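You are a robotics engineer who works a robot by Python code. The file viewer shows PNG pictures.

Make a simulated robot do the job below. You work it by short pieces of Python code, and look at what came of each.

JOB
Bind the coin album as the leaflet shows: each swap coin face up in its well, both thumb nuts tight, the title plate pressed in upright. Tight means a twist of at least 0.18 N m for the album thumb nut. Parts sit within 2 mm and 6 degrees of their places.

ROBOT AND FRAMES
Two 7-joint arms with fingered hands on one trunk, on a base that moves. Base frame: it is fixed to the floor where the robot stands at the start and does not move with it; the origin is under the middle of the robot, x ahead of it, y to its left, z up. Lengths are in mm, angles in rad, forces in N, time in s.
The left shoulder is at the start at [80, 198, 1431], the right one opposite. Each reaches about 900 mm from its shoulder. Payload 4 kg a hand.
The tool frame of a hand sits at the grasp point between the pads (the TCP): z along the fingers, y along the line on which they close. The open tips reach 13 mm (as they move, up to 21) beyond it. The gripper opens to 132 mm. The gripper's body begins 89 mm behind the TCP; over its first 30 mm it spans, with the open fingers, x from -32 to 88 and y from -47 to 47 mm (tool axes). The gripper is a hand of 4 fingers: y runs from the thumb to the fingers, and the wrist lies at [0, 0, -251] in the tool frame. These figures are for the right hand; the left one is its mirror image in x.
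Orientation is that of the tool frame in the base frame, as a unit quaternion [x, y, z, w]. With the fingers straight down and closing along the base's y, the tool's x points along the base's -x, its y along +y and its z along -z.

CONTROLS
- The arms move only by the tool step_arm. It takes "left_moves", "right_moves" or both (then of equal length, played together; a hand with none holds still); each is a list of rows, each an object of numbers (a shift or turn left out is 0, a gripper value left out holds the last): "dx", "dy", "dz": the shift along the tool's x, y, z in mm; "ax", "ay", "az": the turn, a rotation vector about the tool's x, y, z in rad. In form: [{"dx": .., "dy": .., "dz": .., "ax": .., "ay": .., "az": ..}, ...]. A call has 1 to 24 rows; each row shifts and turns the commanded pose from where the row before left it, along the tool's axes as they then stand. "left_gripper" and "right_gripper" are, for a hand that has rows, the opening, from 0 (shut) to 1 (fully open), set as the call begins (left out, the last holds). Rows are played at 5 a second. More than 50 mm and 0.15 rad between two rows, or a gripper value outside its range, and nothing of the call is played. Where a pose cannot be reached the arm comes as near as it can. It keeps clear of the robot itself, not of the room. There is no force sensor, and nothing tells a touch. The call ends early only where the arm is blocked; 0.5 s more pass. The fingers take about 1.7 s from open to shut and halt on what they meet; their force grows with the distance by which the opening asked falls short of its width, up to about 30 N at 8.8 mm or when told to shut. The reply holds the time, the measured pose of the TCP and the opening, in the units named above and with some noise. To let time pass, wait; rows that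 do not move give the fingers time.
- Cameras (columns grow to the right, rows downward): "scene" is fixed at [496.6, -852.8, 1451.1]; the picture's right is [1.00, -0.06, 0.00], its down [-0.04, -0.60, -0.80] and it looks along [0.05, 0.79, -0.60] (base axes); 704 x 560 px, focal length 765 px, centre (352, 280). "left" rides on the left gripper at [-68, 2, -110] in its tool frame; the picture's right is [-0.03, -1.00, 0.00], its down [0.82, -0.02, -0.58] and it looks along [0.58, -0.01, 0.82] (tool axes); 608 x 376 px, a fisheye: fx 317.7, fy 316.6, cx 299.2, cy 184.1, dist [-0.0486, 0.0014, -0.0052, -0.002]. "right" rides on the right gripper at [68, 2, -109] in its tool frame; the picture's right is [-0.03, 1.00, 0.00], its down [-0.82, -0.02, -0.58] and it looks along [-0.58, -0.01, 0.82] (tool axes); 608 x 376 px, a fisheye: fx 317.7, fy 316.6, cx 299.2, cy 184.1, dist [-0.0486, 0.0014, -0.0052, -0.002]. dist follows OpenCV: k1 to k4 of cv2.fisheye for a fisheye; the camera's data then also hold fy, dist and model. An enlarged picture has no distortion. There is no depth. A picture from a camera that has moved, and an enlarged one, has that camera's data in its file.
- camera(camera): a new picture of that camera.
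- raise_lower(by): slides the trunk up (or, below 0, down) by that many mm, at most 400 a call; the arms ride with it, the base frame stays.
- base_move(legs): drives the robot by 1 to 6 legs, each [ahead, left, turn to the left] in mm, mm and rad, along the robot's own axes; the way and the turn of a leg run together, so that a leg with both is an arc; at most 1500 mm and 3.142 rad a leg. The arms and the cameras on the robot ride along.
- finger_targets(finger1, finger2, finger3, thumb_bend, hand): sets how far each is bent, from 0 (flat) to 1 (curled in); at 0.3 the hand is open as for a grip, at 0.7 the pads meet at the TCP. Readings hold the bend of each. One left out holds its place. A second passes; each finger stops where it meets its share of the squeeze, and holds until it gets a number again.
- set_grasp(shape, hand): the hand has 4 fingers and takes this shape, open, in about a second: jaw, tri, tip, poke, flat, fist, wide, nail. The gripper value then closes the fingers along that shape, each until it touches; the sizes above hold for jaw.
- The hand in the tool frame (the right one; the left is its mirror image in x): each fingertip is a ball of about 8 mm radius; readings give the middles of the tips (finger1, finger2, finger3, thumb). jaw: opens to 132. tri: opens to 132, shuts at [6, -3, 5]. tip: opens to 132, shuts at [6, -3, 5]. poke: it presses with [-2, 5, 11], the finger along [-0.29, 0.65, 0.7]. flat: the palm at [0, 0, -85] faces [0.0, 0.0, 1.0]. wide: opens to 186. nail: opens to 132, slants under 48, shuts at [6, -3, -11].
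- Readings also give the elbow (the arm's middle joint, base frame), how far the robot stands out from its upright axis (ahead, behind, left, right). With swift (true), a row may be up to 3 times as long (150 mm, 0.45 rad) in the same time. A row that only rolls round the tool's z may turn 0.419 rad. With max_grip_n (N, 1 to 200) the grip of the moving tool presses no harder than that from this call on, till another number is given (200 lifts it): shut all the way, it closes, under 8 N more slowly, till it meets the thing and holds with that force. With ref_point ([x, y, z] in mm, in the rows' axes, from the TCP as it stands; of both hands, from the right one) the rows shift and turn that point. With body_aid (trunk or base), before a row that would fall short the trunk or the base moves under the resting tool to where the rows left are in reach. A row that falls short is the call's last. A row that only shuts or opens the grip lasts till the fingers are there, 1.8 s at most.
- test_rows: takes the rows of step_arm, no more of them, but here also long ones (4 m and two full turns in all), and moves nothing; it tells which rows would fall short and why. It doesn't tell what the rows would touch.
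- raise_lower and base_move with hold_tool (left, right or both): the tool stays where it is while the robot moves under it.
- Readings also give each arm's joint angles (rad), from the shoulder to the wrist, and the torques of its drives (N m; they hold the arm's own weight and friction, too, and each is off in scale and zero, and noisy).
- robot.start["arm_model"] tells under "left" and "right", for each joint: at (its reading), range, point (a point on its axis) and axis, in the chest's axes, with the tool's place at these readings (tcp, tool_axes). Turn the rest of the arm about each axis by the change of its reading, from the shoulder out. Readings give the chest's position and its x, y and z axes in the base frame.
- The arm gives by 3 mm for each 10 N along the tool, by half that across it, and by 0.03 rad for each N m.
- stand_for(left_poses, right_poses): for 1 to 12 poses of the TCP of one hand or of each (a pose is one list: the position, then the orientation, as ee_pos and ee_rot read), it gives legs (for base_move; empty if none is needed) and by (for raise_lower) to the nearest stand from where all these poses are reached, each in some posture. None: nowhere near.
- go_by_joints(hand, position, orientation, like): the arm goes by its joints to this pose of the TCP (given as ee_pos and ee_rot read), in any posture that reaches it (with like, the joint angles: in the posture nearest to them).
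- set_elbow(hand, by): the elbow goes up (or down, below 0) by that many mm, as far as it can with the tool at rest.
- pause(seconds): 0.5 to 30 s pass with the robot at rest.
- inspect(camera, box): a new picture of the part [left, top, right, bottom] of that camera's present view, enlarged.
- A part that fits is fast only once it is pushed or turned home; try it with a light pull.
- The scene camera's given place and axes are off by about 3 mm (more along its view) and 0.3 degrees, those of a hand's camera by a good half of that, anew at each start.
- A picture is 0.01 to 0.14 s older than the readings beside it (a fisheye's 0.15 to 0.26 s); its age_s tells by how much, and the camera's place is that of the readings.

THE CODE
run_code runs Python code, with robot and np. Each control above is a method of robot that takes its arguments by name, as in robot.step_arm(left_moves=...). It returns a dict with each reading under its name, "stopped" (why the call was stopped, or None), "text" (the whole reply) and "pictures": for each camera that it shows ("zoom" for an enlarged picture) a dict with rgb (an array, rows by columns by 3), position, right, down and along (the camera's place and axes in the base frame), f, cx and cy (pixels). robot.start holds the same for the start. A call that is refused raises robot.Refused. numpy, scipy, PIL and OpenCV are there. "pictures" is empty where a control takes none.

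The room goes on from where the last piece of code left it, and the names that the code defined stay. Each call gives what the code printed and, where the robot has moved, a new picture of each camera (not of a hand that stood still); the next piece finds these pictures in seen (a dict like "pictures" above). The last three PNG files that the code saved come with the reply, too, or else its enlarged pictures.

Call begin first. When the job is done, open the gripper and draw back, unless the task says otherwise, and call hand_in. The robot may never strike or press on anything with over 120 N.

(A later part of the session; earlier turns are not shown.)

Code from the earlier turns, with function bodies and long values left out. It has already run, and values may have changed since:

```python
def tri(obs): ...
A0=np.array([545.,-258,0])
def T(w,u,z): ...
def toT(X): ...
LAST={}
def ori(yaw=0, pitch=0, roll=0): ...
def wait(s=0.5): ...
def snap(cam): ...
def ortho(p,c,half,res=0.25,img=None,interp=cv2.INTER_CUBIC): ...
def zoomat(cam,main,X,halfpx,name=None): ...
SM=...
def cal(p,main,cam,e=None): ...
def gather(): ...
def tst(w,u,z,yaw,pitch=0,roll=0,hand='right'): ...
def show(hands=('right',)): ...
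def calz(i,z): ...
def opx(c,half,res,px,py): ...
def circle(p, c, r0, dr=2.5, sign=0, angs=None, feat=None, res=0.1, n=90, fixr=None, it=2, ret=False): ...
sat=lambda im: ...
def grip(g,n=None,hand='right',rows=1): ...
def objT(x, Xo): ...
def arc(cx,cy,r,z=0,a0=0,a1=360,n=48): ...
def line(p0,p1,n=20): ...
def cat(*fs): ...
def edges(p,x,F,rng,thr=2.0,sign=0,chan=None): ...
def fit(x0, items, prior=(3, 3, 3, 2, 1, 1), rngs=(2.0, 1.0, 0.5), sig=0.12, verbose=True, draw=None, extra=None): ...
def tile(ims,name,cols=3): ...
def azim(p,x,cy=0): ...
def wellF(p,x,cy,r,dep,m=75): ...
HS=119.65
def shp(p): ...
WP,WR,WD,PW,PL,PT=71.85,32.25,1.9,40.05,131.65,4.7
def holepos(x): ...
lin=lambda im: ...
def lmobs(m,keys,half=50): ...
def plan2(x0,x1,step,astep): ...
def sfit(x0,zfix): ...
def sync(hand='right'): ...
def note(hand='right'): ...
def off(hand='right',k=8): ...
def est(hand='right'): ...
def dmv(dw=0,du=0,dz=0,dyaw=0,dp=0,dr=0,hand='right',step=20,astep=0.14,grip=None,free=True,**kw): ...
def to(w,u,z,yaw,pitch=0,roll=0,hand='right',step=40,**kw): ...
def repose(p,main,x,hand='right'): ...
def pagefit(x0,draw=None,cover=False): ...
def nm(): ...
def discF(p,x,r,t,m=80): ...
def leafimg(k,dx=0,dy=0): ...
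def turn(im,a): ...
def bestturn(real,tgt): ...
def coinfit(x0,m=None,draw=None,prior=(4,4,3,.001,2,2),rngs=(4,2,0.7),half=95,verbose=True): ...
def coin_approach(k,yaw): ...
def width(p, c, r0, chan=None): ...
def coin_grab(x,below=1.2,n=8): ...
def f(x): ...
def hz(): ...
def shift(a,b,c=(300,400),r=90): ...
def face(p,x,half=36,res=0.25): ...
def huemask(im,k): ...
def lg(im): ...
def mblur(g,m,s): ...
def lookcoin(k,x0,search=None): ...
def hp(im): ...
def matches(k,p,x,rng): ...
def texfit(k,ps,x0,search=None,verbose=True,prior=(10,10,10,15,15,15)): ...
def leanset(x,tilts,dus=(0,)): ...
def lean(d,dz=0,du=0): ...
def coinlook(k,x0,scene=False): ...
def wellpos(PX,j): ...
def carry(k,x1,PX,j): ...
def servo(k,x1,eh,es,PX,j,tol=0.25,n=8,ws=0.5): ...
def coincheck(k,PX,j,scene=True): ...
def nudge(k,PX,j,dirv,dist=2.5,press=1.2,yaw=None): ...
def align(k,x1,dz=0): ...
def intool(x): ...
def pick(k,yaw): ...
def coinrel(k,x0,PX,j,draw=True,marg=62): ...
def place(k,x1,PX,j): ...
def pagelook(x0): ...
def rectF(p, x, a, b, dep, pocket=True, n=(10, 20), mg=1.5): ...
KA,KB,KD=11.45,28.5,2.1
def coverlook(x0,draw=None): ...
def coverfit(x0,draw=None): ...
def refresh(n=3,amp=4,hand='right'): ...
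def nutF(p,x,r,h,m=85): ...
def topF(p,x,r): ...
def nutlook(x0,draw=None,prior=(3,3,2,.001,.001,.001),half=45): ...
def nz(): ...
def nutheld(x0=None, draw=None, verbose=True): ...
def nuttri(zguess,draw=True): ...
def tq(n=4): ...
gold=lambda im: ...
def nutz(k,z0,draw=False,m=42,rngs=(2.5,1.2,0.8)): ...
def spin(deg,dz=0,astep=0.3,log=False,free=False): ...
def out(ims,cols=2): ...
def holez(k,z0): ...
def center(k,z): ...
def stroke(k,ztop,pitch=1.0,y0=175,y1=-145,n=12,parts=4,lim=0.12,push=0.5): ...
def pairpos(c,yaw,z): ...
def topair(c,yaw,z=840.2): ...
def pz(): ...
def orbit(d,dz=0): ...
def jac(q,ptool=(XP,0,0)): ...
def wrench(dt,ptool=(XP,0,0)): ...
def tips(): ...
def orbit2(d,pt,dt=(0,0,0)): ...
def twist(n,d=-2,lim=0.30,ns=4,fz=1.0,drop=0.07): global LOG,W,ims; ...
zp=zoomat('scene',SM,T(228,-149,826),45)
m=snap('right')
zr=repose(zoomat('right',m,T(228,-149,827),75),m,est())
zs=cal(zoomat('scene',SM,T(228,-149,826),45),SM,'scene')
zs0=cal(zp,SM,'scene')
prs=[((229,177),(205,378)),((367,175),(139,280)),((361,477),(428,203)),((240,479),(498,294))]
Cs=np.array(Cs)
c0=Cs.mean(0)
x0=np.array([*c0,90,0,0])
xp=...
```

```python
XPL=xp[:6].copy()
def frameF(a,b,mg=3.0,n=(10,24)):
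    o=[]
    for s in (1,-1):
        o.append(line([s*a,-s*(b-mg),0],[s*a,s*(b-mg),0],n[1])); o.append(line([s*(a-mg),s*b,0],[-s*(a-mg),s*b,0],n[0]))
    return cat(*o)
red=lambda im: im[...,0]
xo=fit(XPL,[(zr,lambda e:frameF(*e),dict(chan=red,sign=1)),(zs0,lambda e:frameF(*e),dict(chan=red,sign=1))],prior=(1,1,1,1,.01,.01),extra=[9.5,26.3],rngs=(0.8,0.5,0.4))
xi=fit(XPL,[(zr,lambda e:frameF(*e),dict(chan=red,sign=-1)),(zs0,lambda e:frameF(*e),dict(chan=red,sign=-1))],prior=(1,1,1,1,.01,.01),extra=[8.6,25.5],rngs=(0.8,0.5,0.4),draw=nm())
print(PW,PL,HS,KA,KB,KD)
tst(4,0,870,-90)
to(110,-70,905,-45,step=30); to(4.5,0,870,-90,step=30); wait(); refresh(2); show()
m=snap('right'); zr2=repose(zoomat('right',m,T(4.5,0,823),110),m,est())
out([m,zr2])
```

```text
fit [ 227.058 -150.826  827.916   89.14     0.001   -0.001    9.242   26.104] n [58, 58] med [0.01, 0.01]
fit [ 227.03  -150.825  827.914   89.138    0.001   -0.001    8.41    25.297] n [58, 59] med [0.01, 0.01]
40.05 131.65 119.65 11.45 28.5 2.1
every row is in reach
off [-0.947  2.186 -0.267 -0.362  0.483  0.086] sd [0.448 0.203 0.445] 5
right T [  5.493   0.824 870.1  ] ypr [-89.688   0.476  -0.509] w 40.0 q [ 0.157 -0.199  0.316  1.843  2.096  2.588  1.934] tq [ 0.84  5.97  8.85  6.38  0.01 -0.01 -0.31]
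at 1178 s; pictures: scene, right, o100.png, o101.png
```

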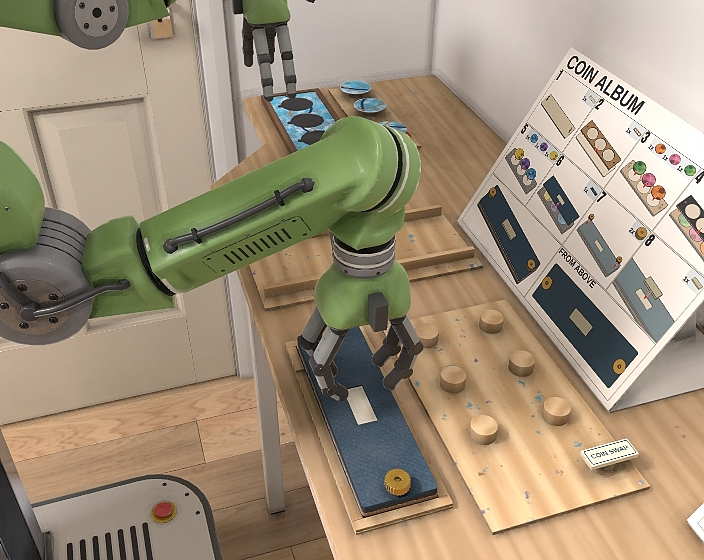

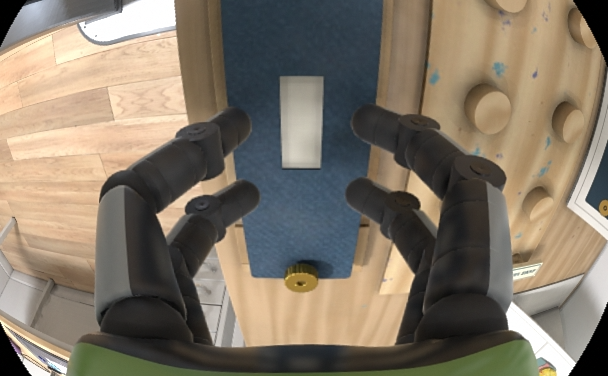

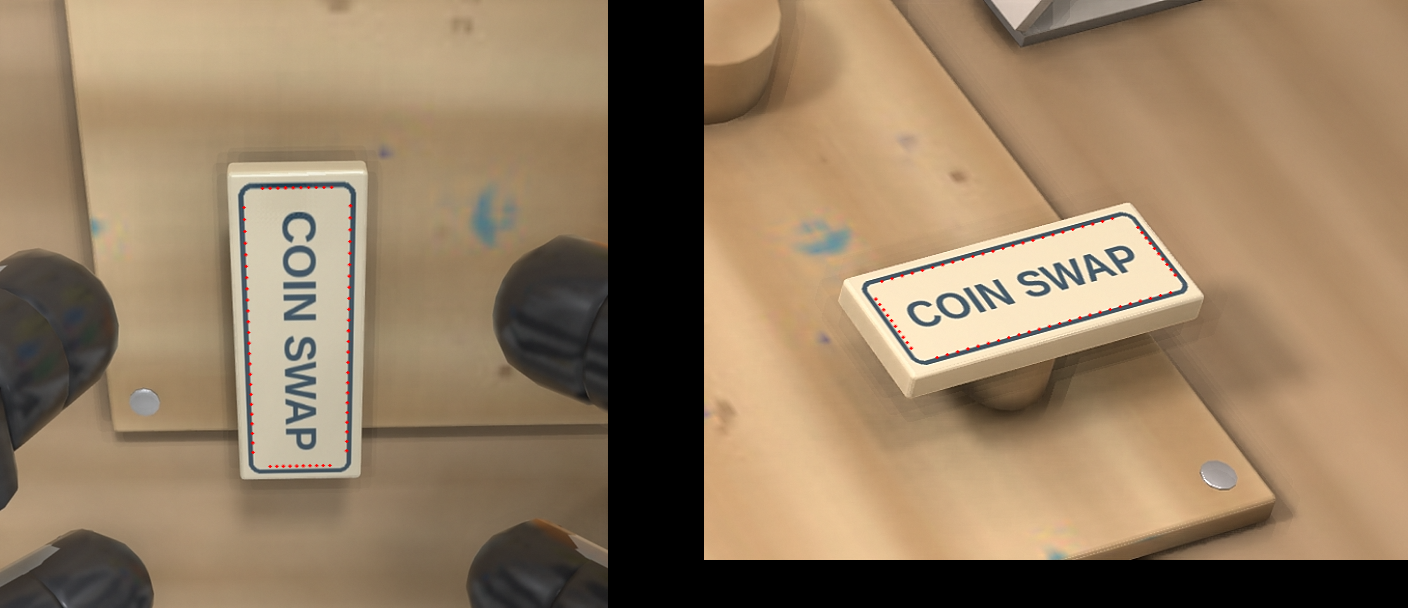

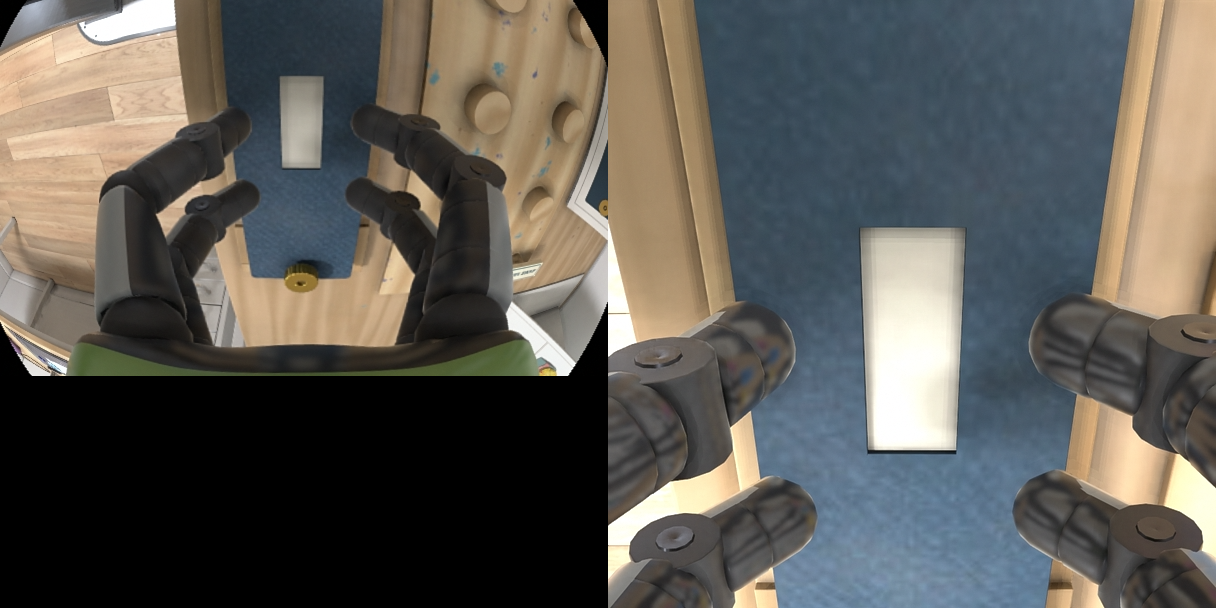

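```python
BO=(9.24,26.1);BI=(8.41,25.3)
x0=np.array([4.4,0.3,823.2,-0.8,0,0])
zs2=cal(zoomat('scene',SM,T(4.4,0,823),45),SM,'scene')
zr2=repose(zoomat('right',m,T(4.5,0,823),110),m,est())
sides=cat(line([PW,15,0],[PW,75,0],20),line([-PW,75,0],[-PW,15,0],20))
xh=fit(x0,[(zr2,rectF(zr2,x0,KA,KB,KD),dict(sign=-1))],prior=(5,5,.001,2,.001,.001),rngs=(3,1.5,0.6))
xh2=fit(xh,[(zr2,rectF(zr2,x0,KA,KB,KD),dict(sign=-1)),(zr2,sides,dict(chan=red,sign=1))],prior=(5,5,3,2,.001,.001),rngs=(1.5,0.6),draw=nm())
xs=fit(x0,[(zs2,rectF(zs2,x0,KA,KB,KD),dict(sign=-1))],prior=(5,5,.001,2,.001,.001),rngs=(3,1.5,0.6),draw=nm())
print('in tool',intool(xh2),est())
to(110,-70,905,-45,step=30); to(227,-150.8,865,-0.9,step=30); wait(); refresh(3); show()
def platelook(x0,prior=(3,3,2,2,.01,.01),draw=None,half=110,rngs=(2.0,1.0,0.5)):
    m=snap('right'); p=repose(zoomat('right',m,T(*x0[:3]),half),m,est())
    x=fit(x0,[(p,frameF(*BO),dict(chan=red,sign=1)),(p,frameF(*BI),dict(chan=red,sign=-1))],prior=prior,rngs=rngs,draw=draw)
    print('in tool',intool(x),'yaw rel',x[3]-est()[3]); return x,p
XPL=xi[:6].copy()
x,p=platelook(XPL,draw=nm(),half=90)
```

```text
fit [  5.018  -0.116 823.2    -1.143   0.     -0.   ] n [60] med [0.05]
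fit [  5.017  -0.123 823.186  -1.161   0.      0.   ] n [60, 34] med [0.04, 0.01]
fit [  4.67    0.534 823.2    -1.28    0.     -0.   ] n [52] med [0.05]
in tool [-1.914  0.122 47.52 ] [  5.35    1.379 870.72  -89.771   0.498  -0.555]
off [-2.436  1.25  -1.859 -0.243 -0.108  0.28 ] sd [0.506 0.167 0.754] 7
right T [ 224.991 -151.396  863.1  ] ypr [-0.792 -0.596  0.158] w 40.0 q [0.365 0.75  0.063 0.749 2.545 1.885 0.621] tq [ 0.85 18.01 12.31  6.47 -0.05  0.04 -0.31]
fit [ 226.621 -150.122  828.85    89.264    0.001   -0.005] n [68, 68] med [0.08, 0.07]
in tool [-0.62   1.23  34.417] yaw rel 90.05586964282004
at 1186 s; pictures: scene, right, o102.png, o103.png, o104.png
```

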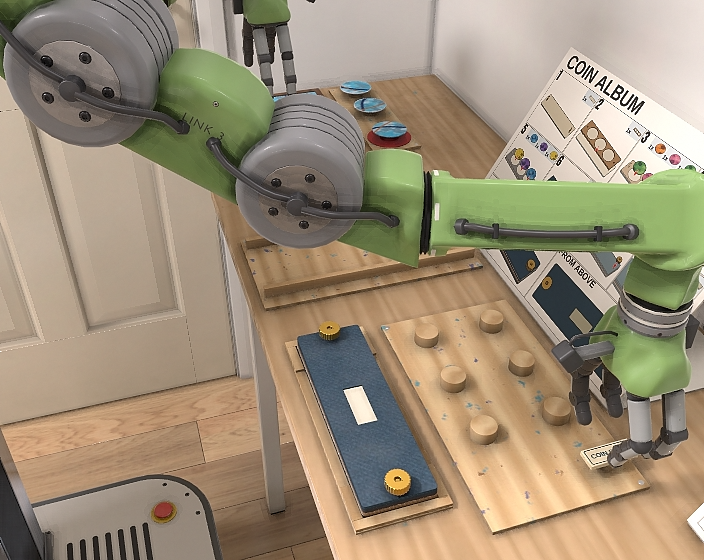

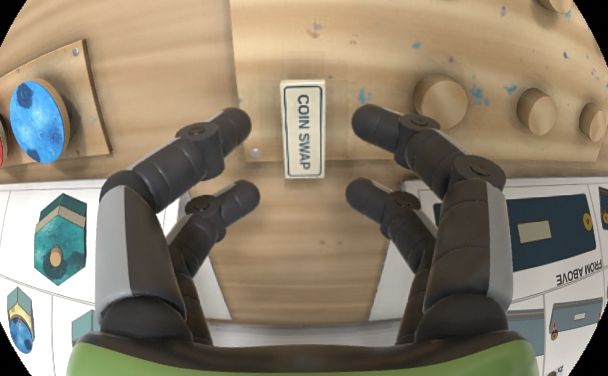

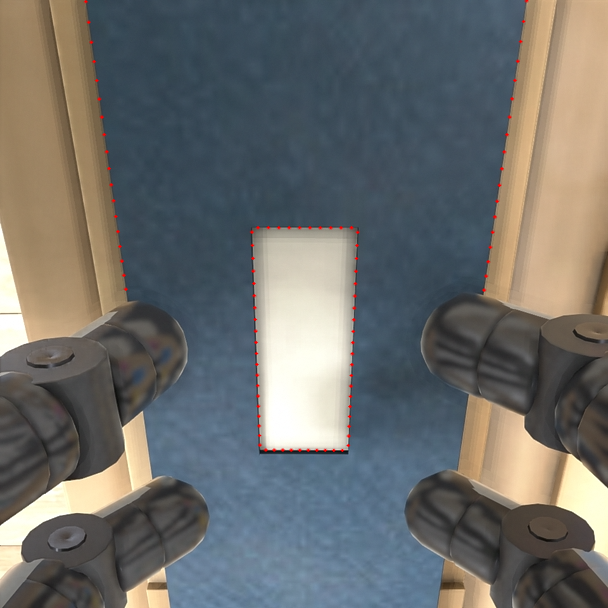

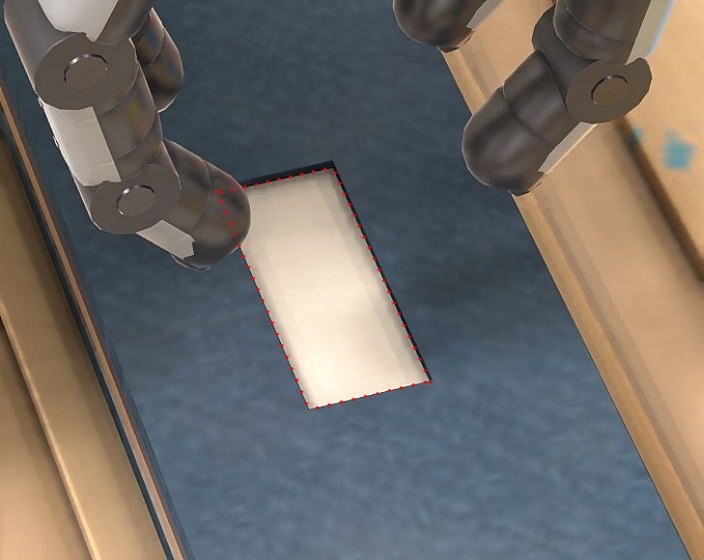

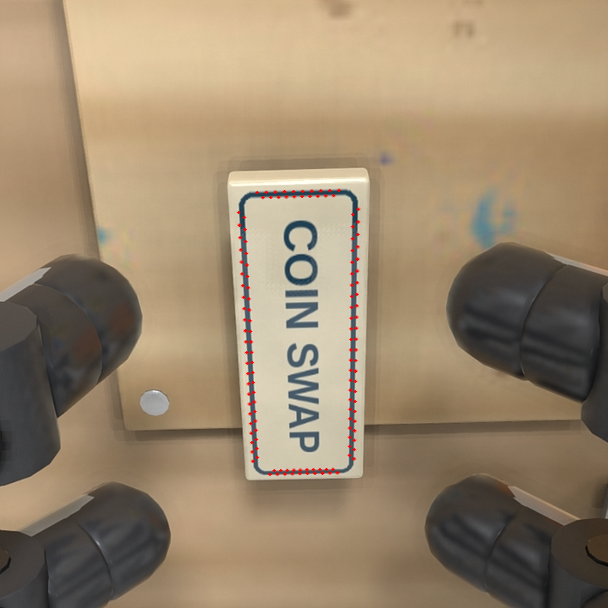

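```python
grip(32/132)
def centre_on(x,zrel,gain=1.0,yawrel=90):
    e=est(); d=intool(x)-[0,0,zrel]; o=toT(A0+ori(*e[3:]).apply(d))*gain
    dmv(o[0],o[1],o[2],(x[3]-yawrel-e[3])*gain,-e[4]*gain,-e[5]*gain,step=6); wait()
centre_on(x,15); x,p=platelook(x,half=110)
centre_on(x,4.3); x,p=platelook(x,half=120,prior=(3,3,2,2,1,1),draw=nm())
zs=cal(zoomat('scene',SM,T(228,-149,826),45),SM,'scene'); show(); print(est(),tips())
out([zs])
```

```text
fit [ 226.821 -150.546  829.236   89.358    0.001   -0.009] n [68, 68] med [0.09, 0.08]
in tool [-0.12  -0.397 14.657] yaw rel 90.12922522602835
fit [ 226.508 -150.491  827.99    89.415    0.277   -0.905] n [68, 68] med [0.01, 0.02]
in tool [0.446 0.104 5.704] yaw rel 90.10852480298854
right T [ 228.34  -151.246  834.2  ] ypr [-1.019 -0.027  0.227] w 31.5 q [ 0.361  0.853 -0.044  0.613  2.628  1.705  0.709] tq [ 1.24 18.27 12.1   6.26 -0.08  0.03 -0.32]
[ 226.951 -150.606  833.694   -0.694   -0.015    0.055] [[18.3, 22.9, 4.9], [-18.2, 24.3, 5.3], [-17.4, -24.1, 4.7], [18.5, -23.7, 5.7]]
at 1191 s; pictures: scene, right, o105.png, o106.png
```

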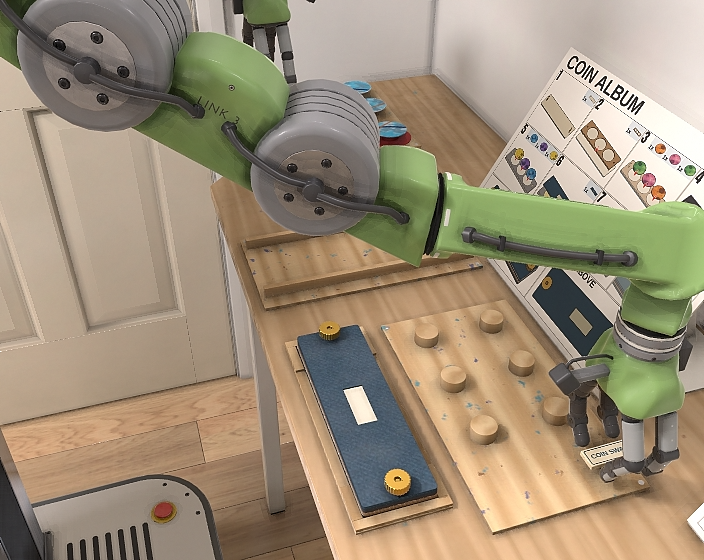

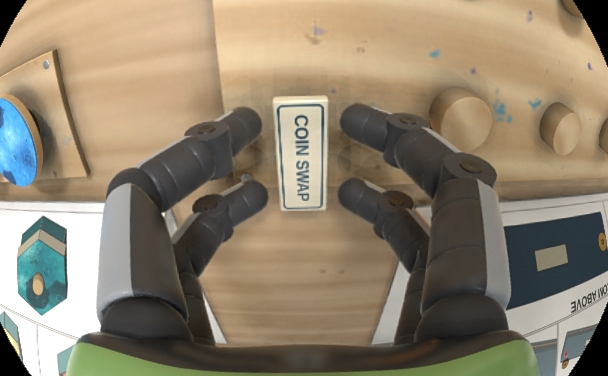

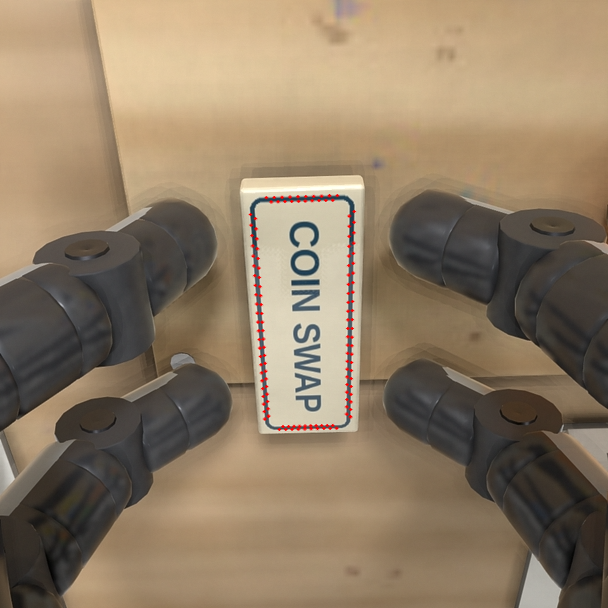

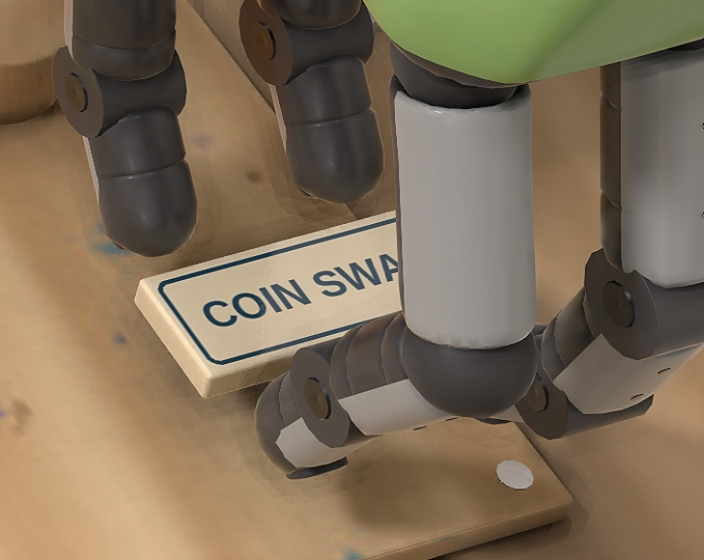

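```python
PR=(3,3,2,2,2,2)
dmv(-0.3,0,-1.9); wait(); x,p=platelook(x,half=120,prior=PR)
if abs(intool(x)[2]-3.7)>0.5:
    dmv(0,0,3.7-intool(x)[2]); wait(); x,p=platelook(x,half=120,prior=PR)
grip(25/132,30); wait(); grip(19.5/132); wait(1); print(LAST['right_gripper_width'],tips())
x,p=platelook(x,half=120,prior=PR)
dmv(0,0,4,step=2); wait(); x[2]+=4
x,p=platelook(x,half=120,prior=PR,draw=nm())
zs=cal(zoomat('scene',SM,T(228,-149,826),45),SM,'scene'); out([zs])
```

```text
fit [ 227.245 -149.763  828.067   89.35     0.319   -0.935] n [68, 68] med [0.01, 0.01]
in tool [-0.384  0.881  3.899] yaw rel 90.09549905060088
20.8 [[17.8, 17.5, 4.7], [-18.2, 16.6, 4.6], [-17.3, -17.4, 4.4], [18.7, -16.8, 4.6]]
fit [ 227.446 -150.499  828.722   89.423   -0.092   -1.336] n [68, 68] med [0.02, 0.01]
in tool [-0.595  0.149  3.243] yaw rel 90.16844220698796
fit [ 227.294 -150.565  832.644   89.339   -0.223   -1.693] n [68, 68] med [0.01, 0.01]
in tool [-0.604  0.154  3.255] yaw rel 90.1353137865386
at 1198 s; pictures: scene, right, o107.png, o108.png
```

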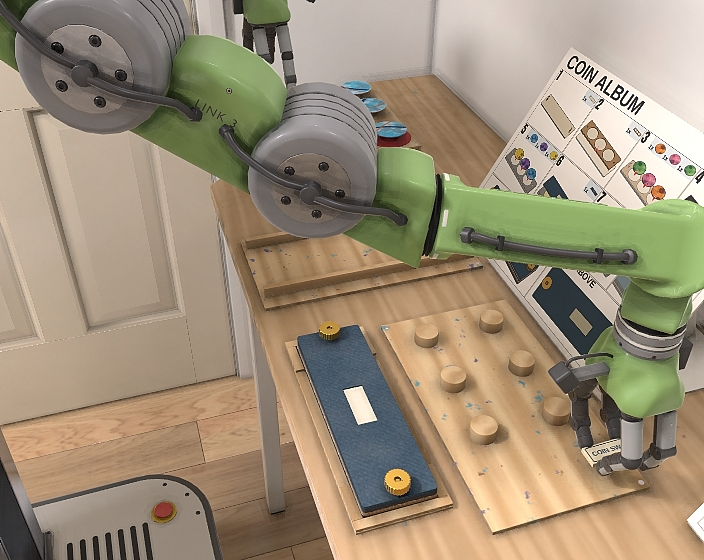

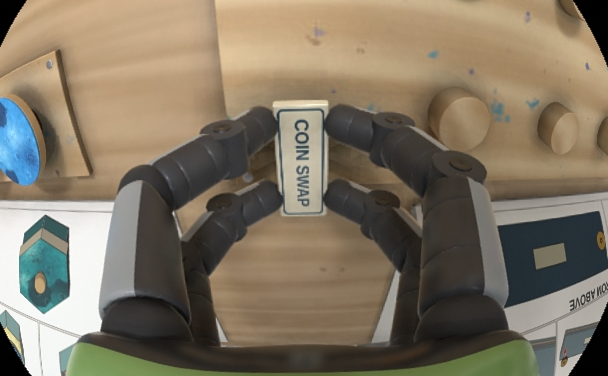

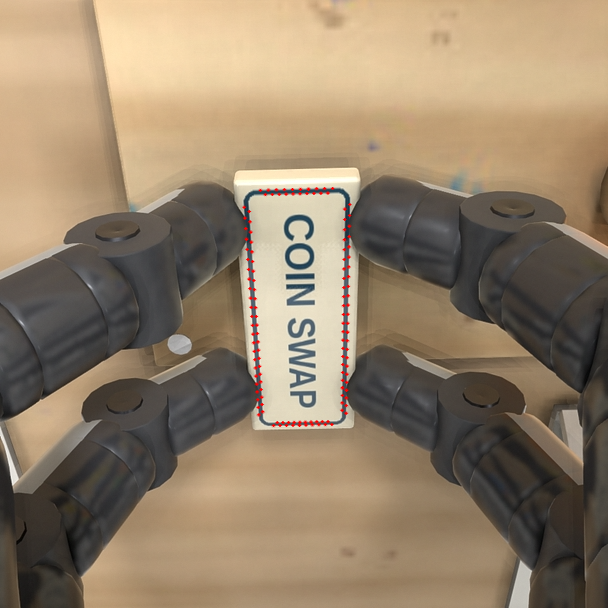

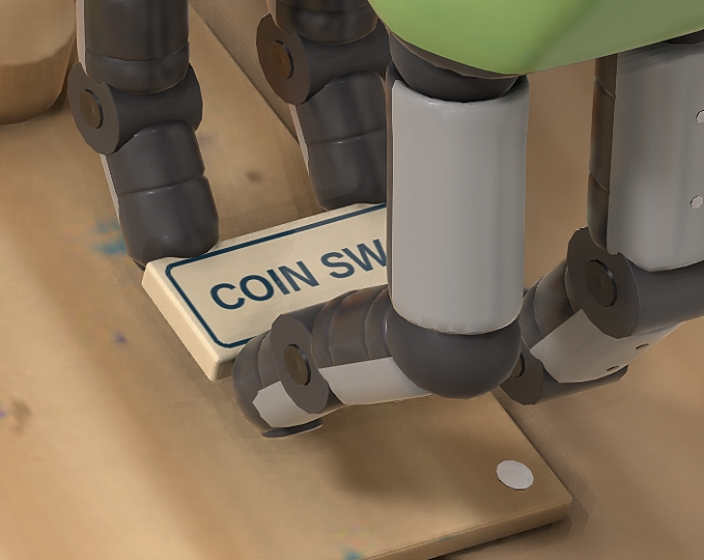

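```python
def predict_plate(it,yawrel):
    e=est(); return np.array([*toT(T(*e[:3])+ori(*e[3:]).apply(it)),e[3]+yawrel,0,0])
IT=intool(x); YR=x[3]-est()[3]
dmv(0,0,885-est()[2],step=10)
to(110,-70,890,-45,step=20,astep=0.1); to(4.8,0.8,870,-91.3,step=20,astep=0.1); to(4.8,0.8,848,-91.3,step=8); wait(); refresh(2,3)
x,p=platelook(predict_plate(IT,YR),half=120,prior=PR,draw=nm())
m=snap('right'); zr2=repose(zoomat('right',m,T(4.5,10,823),140),m,est())
zs2=cal(zoomat('scene',SM,T(4.4,0,828),45),SM,'scene'); out([zr2,zs2]); show(); print(est())
```

```text
off [-1.002  2.705 -0.79  -0.476  0.413 -0.006] sd [0.468 0.515 0.724] 5
fit [  5.507   1.85  845.379  -0.645   0.572  -0.543] n [68, 68] med [0.01, 0.02]
in tool [-0.641  0.079  3.315] yaw rel 90.59985309007702
right T [  4.625   3.019 849.4  ] ypr [-91.245   0.469  -0.515] w 21.2 q [ 0.155 -0.185  0.255  1.827  2.204  2.447  2.068] tq [ 1.19  6.2   8.74  6.43  0.03  0.03 -0.28]
[  5.471   2.464 848.7   -91.245   0.469  -0.515]
at 1209 s; pictures: scene, right, o109.png, o110.png
```

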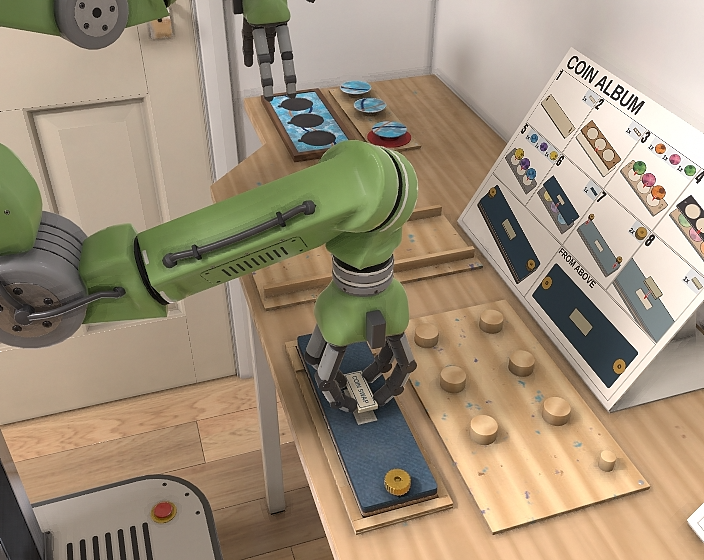

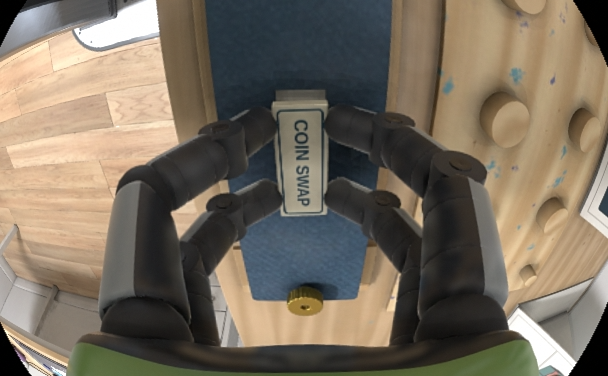

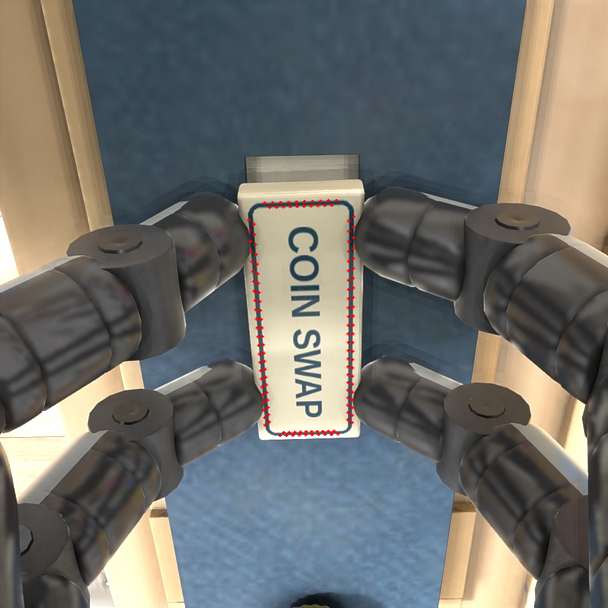

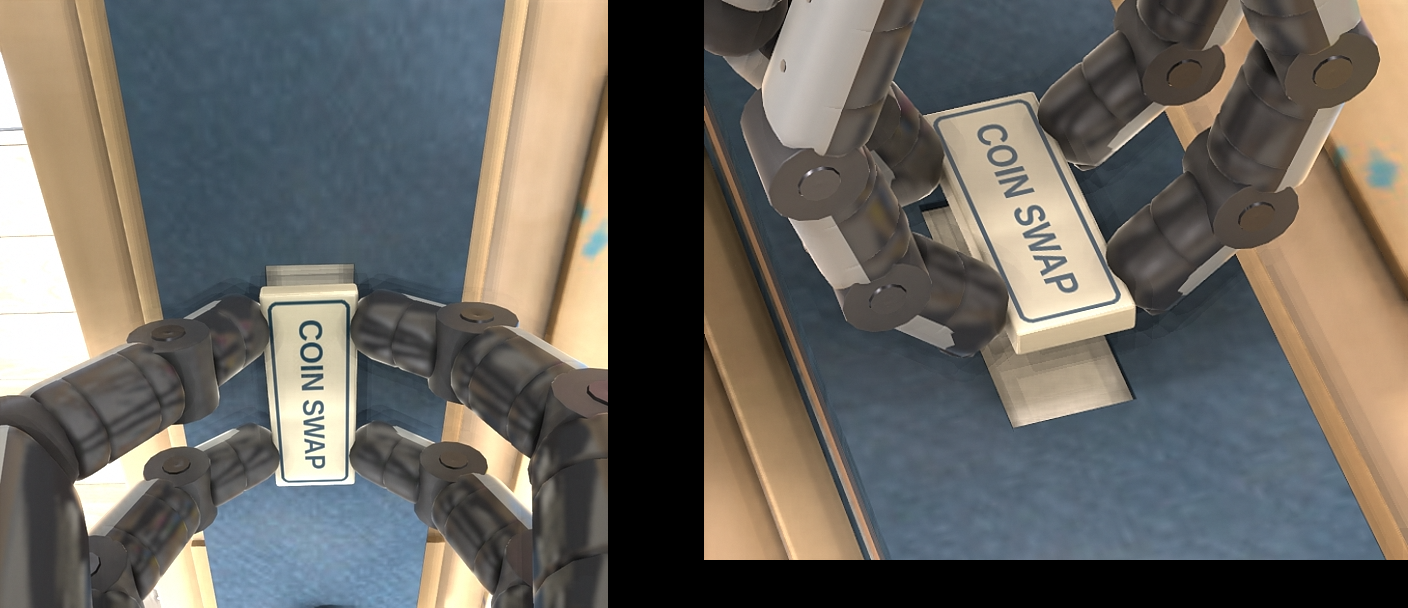

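```python
XS=xs.copy()
def rel(draw=False):
    m=snap('right'); p=repose(zoomat('right',m,T(4.8,8,826),125),m,est())
    x0=predict_plate(IT,YR)
    FP=lambda p:[(p,frameF(*BO),dict(chan=red,sign=1)),(p,frameF(*BI),dict(chan=red,sign=-1))]
    xp_=fit(x0,FP(p),prior=PR,rngs=(1.5,0.8,0.5),verbose=False)
    near=line([KA-1.5,KB,0],[-KA+1.5,KB,0],14)
    sd=cat(line([PW,36,0],[PW,68,0],20),line([-PW,68,0],[-PW,36,0],20),line([PW,-75,0],[PW,-52,0],10),line([-PW,-52,0],[-PW,-75,0],10))
    xc=np.array([5,0,823.2,-1.2,0,0.])
    xc=fit(xc,[(p,near,dict(chan=red,sign=-1)),(p,sd,dict(chan=red,sign=1))],prior=(3,3,2,2,.01,1),rngs=(2.0,1.0,0.5),verbose=False,draw=nm() if draw else None)
    ps=cal(zoomat('scene',SM,T(4.4,0,828),45),SM,'scene')
    x1=xp_.copy(); x1[:3]+=XS[:3]-xc[:3]; x1[3]+=XS[3]-xc[3]; x1[4:]=0
    xq=fit(x1,FP(ps),prior=(3,3,.001,2,1,1),rngs=(1.5,0.8,0.5),verbose=False,draw=nm() if draw else None)
    dh=xp_[:4]-xc[:4]; ds=xq[:4]-XS[:4]
    vh=toT(p['position'])-xp_[:3]-[0,28,0]; vh/=vh[2]; vs=toT(ps['position'])-xq[:3]; vs/=vs[2]
    dz=(ds[1]-dh[1])/(vh[1]-vs[1]); j=np.r_[0.5*((dh[:3]+dz*vh)+(ds[:3]+dz*vs)),0.5*(dh[3]+ds[3])]
    print('hand',dh.round(2),'scene',ds.round(2),'joint',j.round(2),'tilt',(xp_[4:]-xc[4:]).round(1),xq[4:].round(1),'IT',intool(xp_).round(2))
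    return j,xp_,xq
j,a,b=rel()
dmv(-j[0],-j[1],-6,-j[3],-est()[4],-est()[5],step=3); wait(); j,a,b=rel(True)
```

```text
hand [ 0.23  1.34 22.1   0.7 ] scene [ 0.11  0.96 22.1   0.89] joint [ 0.21  1.23 21.81  0.79] tilt [ 0.5 -0.4] [0.7 1. ] IT [-0.65  0.09  3.33]
hand [-0.42 -0.03 16.55 -0.26] scene [-0.37 -0.42 16.55  0.06] joint [-0.35 -0.14 16.25 -0.1 ] tilt [ 0.1 -0.8] [0.7 0.6] IT [-0.65  0.11  3.32]
at 1210 s; pictures: scene, right, o111.png, o112.png
```

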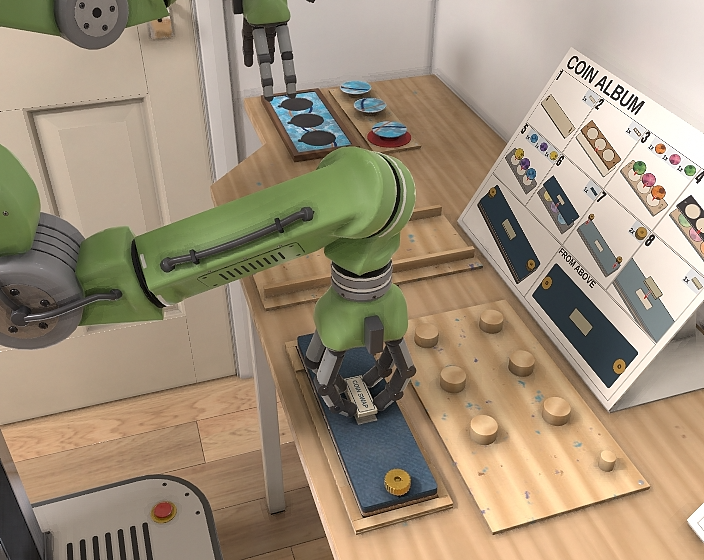

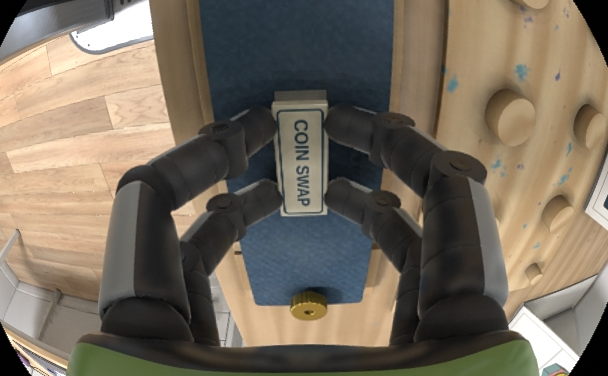

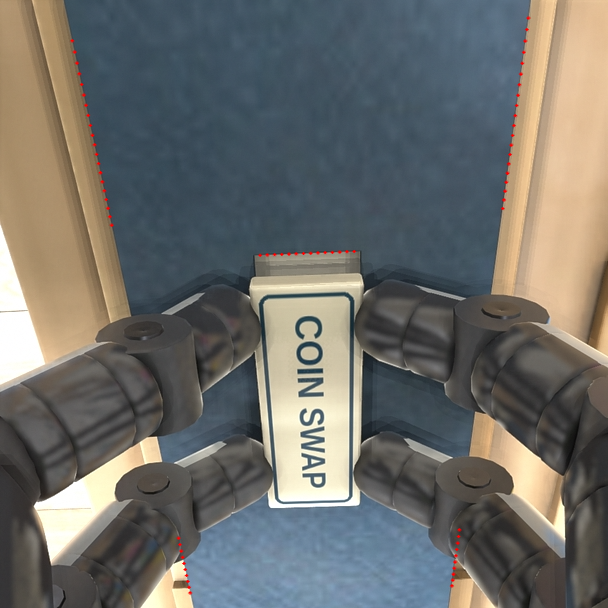

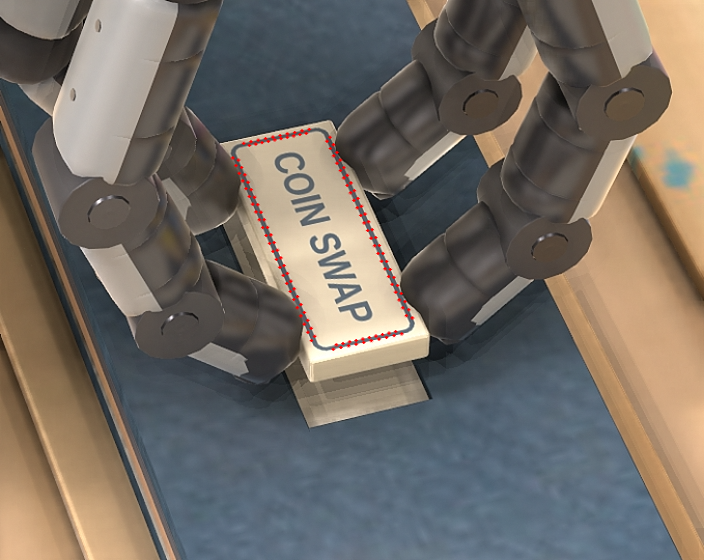

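```python
tb=tq(4)
dmv(-j[0]*0.7,-j[1]*0.7,-(j[2]-12.5),-j[3]*0.7,step=2); wait(); j,a,b=rel()
for i in range(6):
    if max(abs(j[0]),abs(j[1]))<0.13 and abs(j[3])<0.2: break
    dmv(-j[0]*0.7,-j[1]*0.7,np.clip(-(j[2]-12.4)*0.6,-.5,.5),-j[3]*0.7,free=False); wait(); j,a,b=rel()
print(wrench(tq(4)-tb,(0,0,10)).round(1))
j,a,b=rel(True)
```

```text
hand [-0.09  0.28 12.87 -0.32] scene [-0.15 -0.23 12.87 -0.16] joint [-0.06  0.13 12.47 -0.24] tilt [ 0.1 -1.3] [0.4 0.3] IT [-0.65  0.09  3.14]
hand [ 0.47  0.18 12.83  0.19] scene [ 0.45 -0.3  12.83  0.36] joint [ 0.52  0.04 12.46  0.28] tilt [ 0.1 -1.3] [0.5 0.3] IT [-0.64  0.09  3.14]
hand [ 0.45  0.15 12.87  0.2 ] scene [ 0.41 -0.35 12.87  0.35] joint [ 0.49  0.   12.48  0.27] tilt [ 0.1 -1.3] [0.5 0.3] IT [-0.64  0.09  3.14]
hand [-0.57  0.04 12.46 -0.34] scene [-0.76 -0.49 12.46 -0.18] joint [-0.6  -0.12 12.06 -0.26] tilt [ 0.1 -1.4] [0.1 0.1] IT [-0.65  0.08  3.14]
hand [ 0.42  0.29 12.83 -0.3 ] scene [ 0.18 -0.13 12.83 -0.14] joint [ 0.35  0.16 12.51 -0.22] tilt [ 0.1 -1.5] [0.1 0.1] IT [-0.66  0.06  3.14]
hand [-0.05 -0.13 12.4   0.2 ] scene [-0.26 -0.6  12.4   0.35] joint [-0.1  -0.27 12.04  0.27] tilt [ 0.1 -1.5] [0.1 0.1] IT [-0.64  0.07  3.13]
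hand [-0.16  0.46 12.9  -0.32] scene [-0.33  0.   12.9  -0.16] joint [-0.19  0.33 12.55 -0.24] tilt [ 0.1 -1.5] [0.2 0.1] IT [-0.65  0.06  3.14]
[-0.  -0.2 -0.3 -0.  -0.   0. ]
hand [-0.16  0.47 12.92 -0.31] scene [-0.34 -0.01 12.92 -0.16] joint [-0.19  0.33 12.55 -0.23] tilt [ 0.1 -1.5] [0.2 0.1] IT [-0.65  0.06  3.13]
at 1221 s; pictures: scene, right, o113.png, o114.png
```

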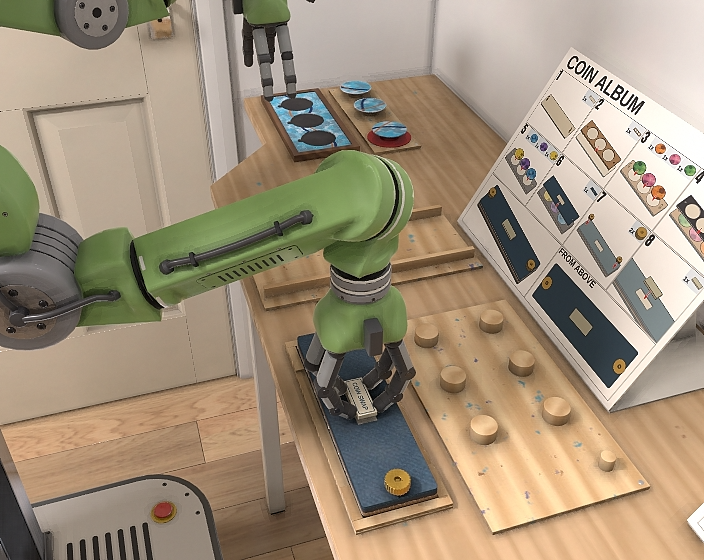

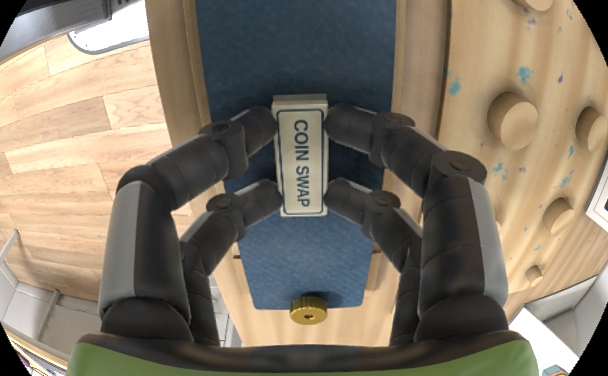

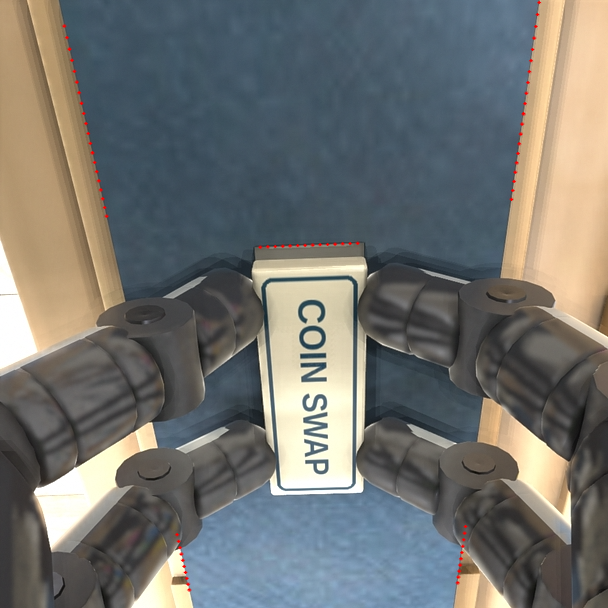

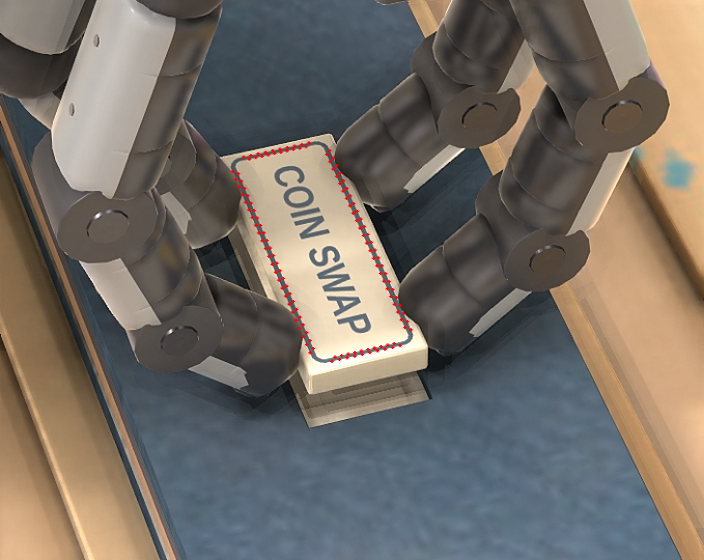

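```python
ok=lambda j: abs(j[0])+0.49*abs(j[3])<0.30 and abs(j[1])<0.2
for i in range(10):
    if ok(j): break
    dmv(-j[0]*0.4,-j[1]*0.4,np.clip(-(j[2]-12.2)*0.4,-.3,.3),0,free=False); wait(); j,a,b=rel()
print(ok(j))
if ok(j):
    grip(26/132); wait(1)
    m=snap('right'); p=repose(zoomat('right',m,T(4.8,0,826),100),m,est()); ps=cal(zoomat('scene',SM,T(4.4,0,826),35),SM,'scene'); out([p,ps])
```

```text
hand [-0.17  0.46 12.88 -0.31] scene [-0.34  0.02 12.88 -0.16] joint [-0.2   0.33 12.54 -0.23] tilt [ 0.1 -1.5] [0.2 0.1] IT [-0.65  0.06  3.14]
hand [-0.17  0.46 12.89 -0.31] scene [-0.33  0.01 12.89 -0.16] joint [-0.2   0.33 12.54 -0.23] tilt [ 0.1 -1.5] [0.2 0.1] IT [-0.65  0.06  3.14]
hand [ 0.4  -0.32 12.36 -0.3 ] scene [ 0.22 -0.63 12.36 -0.15] joint [ 0.35 -0.41 12.12 -0.22] tilt [ 0.1 -1.5] [0.2 0.1] IT [-0.65  0.06  3.12]
hand [ 0.31  0.4  12.92 -0.29] scene [ 0.13 -0.11 12.92 -0.15] joint [ 0.28  0.25 12.52 -0.22] tilt [ 0.1 -1.5] [0.2 0.1] IT [-0.65  0.07  3.14]
hand [ 0.32  0.36 12.9  -0.3 ] scene [ 0.14 -0.08 12.9  -0.16] joint [ 0.28  0.23 12.55 -0.23] tilt [ 0.  -1.5] [0.2 0.1] IT [-0.65  0.07  3.14]
hand [ 0.3   0.39 12.96 -0.3 ] scene [ 0.11 -0.14 12.96 -0.15] joint [ 0.27  0.23 12.55 -0.23] tilt [ 0.1 -1.5] [0.2 0.1] IT [-0.63  0.07  3.11]
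hand [-0.11 -0.02 12.42 -0.33] scene [-0.27 -0.49 12.42 -0.16] joint [-0.14 -0.16 12.06 -0.24] tilt [ 0.1 -1.5] [0.2 0.1] IT [-0.64  0.08  3.14]
True
at 1229 s; pictures: scene, right, o115.png
```

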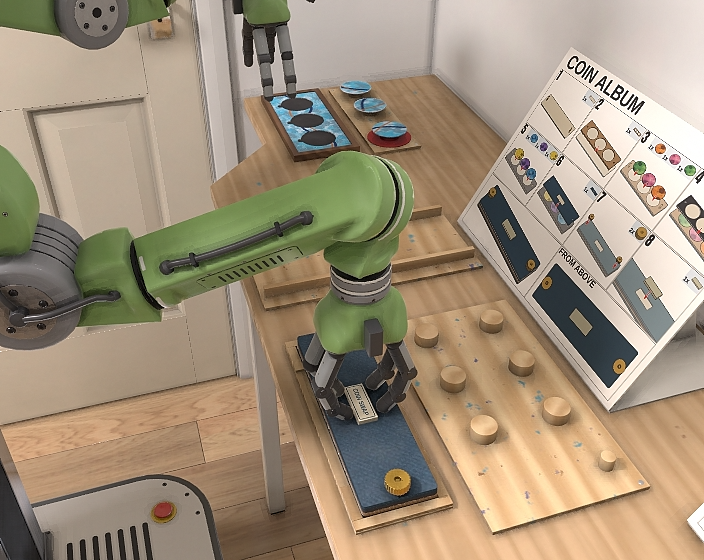

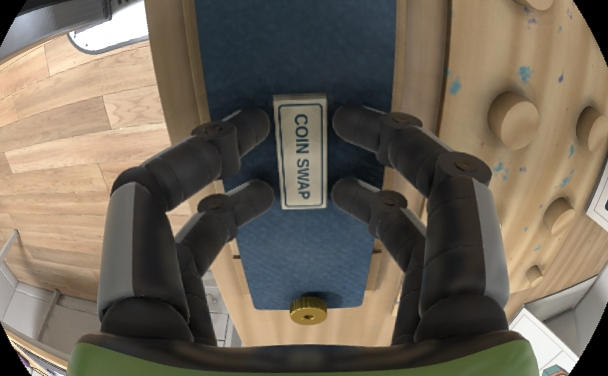

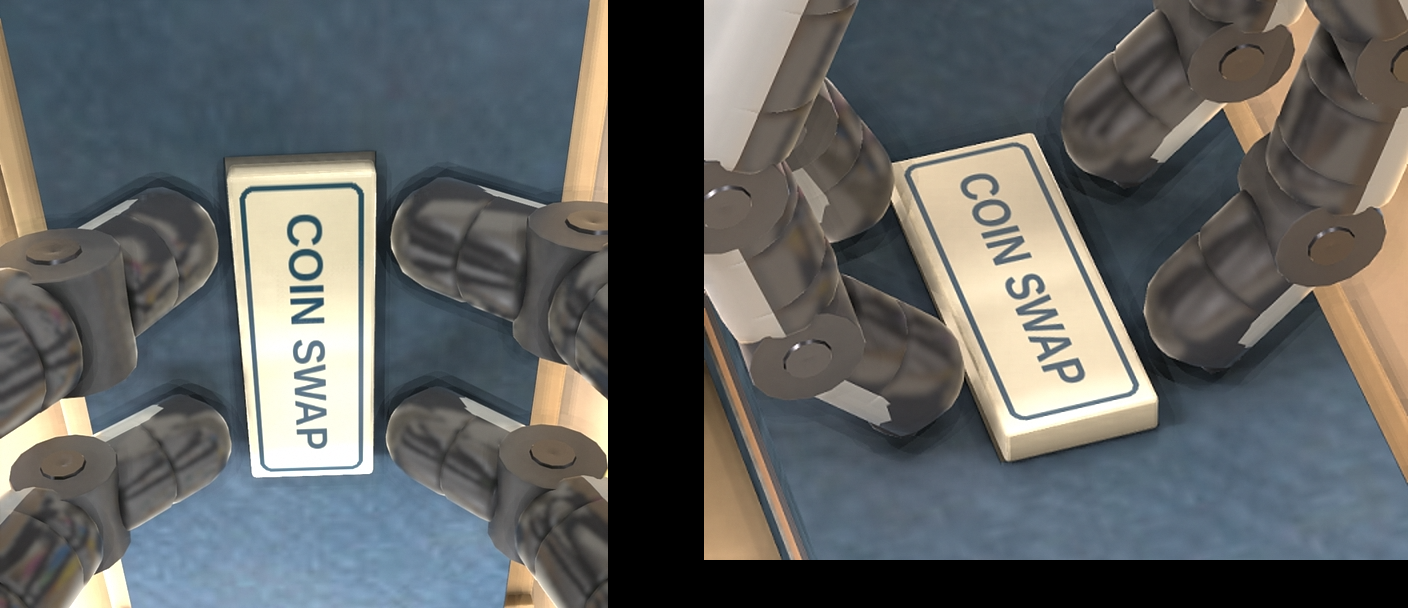

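```python
FP=lambda p:[(p,frameF(*BO),dict(chan=red,sign=1)),(p,frameF(*BI),dict(chan=red,sign=-1))]
def seated(draw=False,z0=5.0):
    m=snap('right'); p=repose(zoomat('right',m,T(4.8,8,826),125),m,est())
    near=line([KA-1.5,KB,0],[-KA+1.5,KB,0],14)
    sd=cat(line([PW,36,0],[PW,68,0],20),line([-PW,68,0],[-PW,36,0],20),line([PW,-75,0],[PW,-60,0],6),line([-PW,-60,0],[-PW,-75,0],6))
    xc=np.array([5,0,823.2,-1.2,0,0.])
    xc=fit(xc,[(p,sd,dict(chan=red,sign=1))],prior=(3,.001,2,2,.01,1),rngs=(2.0,1.0,0.5),verbose=False)
    x0=xc.copy(); x0[2]+=z0
    xp_=fit(x0,FP(p),prior=(3,3,3,2,3,3),rngs=(2.0,1.0,0.5),verbose=False,draw=nm() if draw else None)
    ps=cal(zoomat('scene',SM,T(4.4,0,826),35),SM,'scene')
    x1=XS.copy(); x1[2]+=xp_[2]-xc[2]; x1[0]+=xp_[0]-xc[0]
    xq=fit(x1,FP(ps),prior=(3,3,.001,2,3,3),rngs=(2.0,1.0,0.5),verbose=False,draw=nm() if draw else None)
    print('hand',(xp_-xc).round(2),'scene',(xq-XS).round(2)); return p,ps,xp_,xq
p,ps,a,b=seated(True)
out([zoomat('right',snap('right'),T(4.8,28,824),35), zoomat('scene',SM,T(4.4,-20,824),20)])
```

```text
hand [ 0.06 -0.62  5.29 -0.16  0.18 -3.16] scene [-0.1  -0.51  5.29  0.73  0.47  0.75]
at 1229 s; pictures: o116.png, o117.png, o118.png
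```

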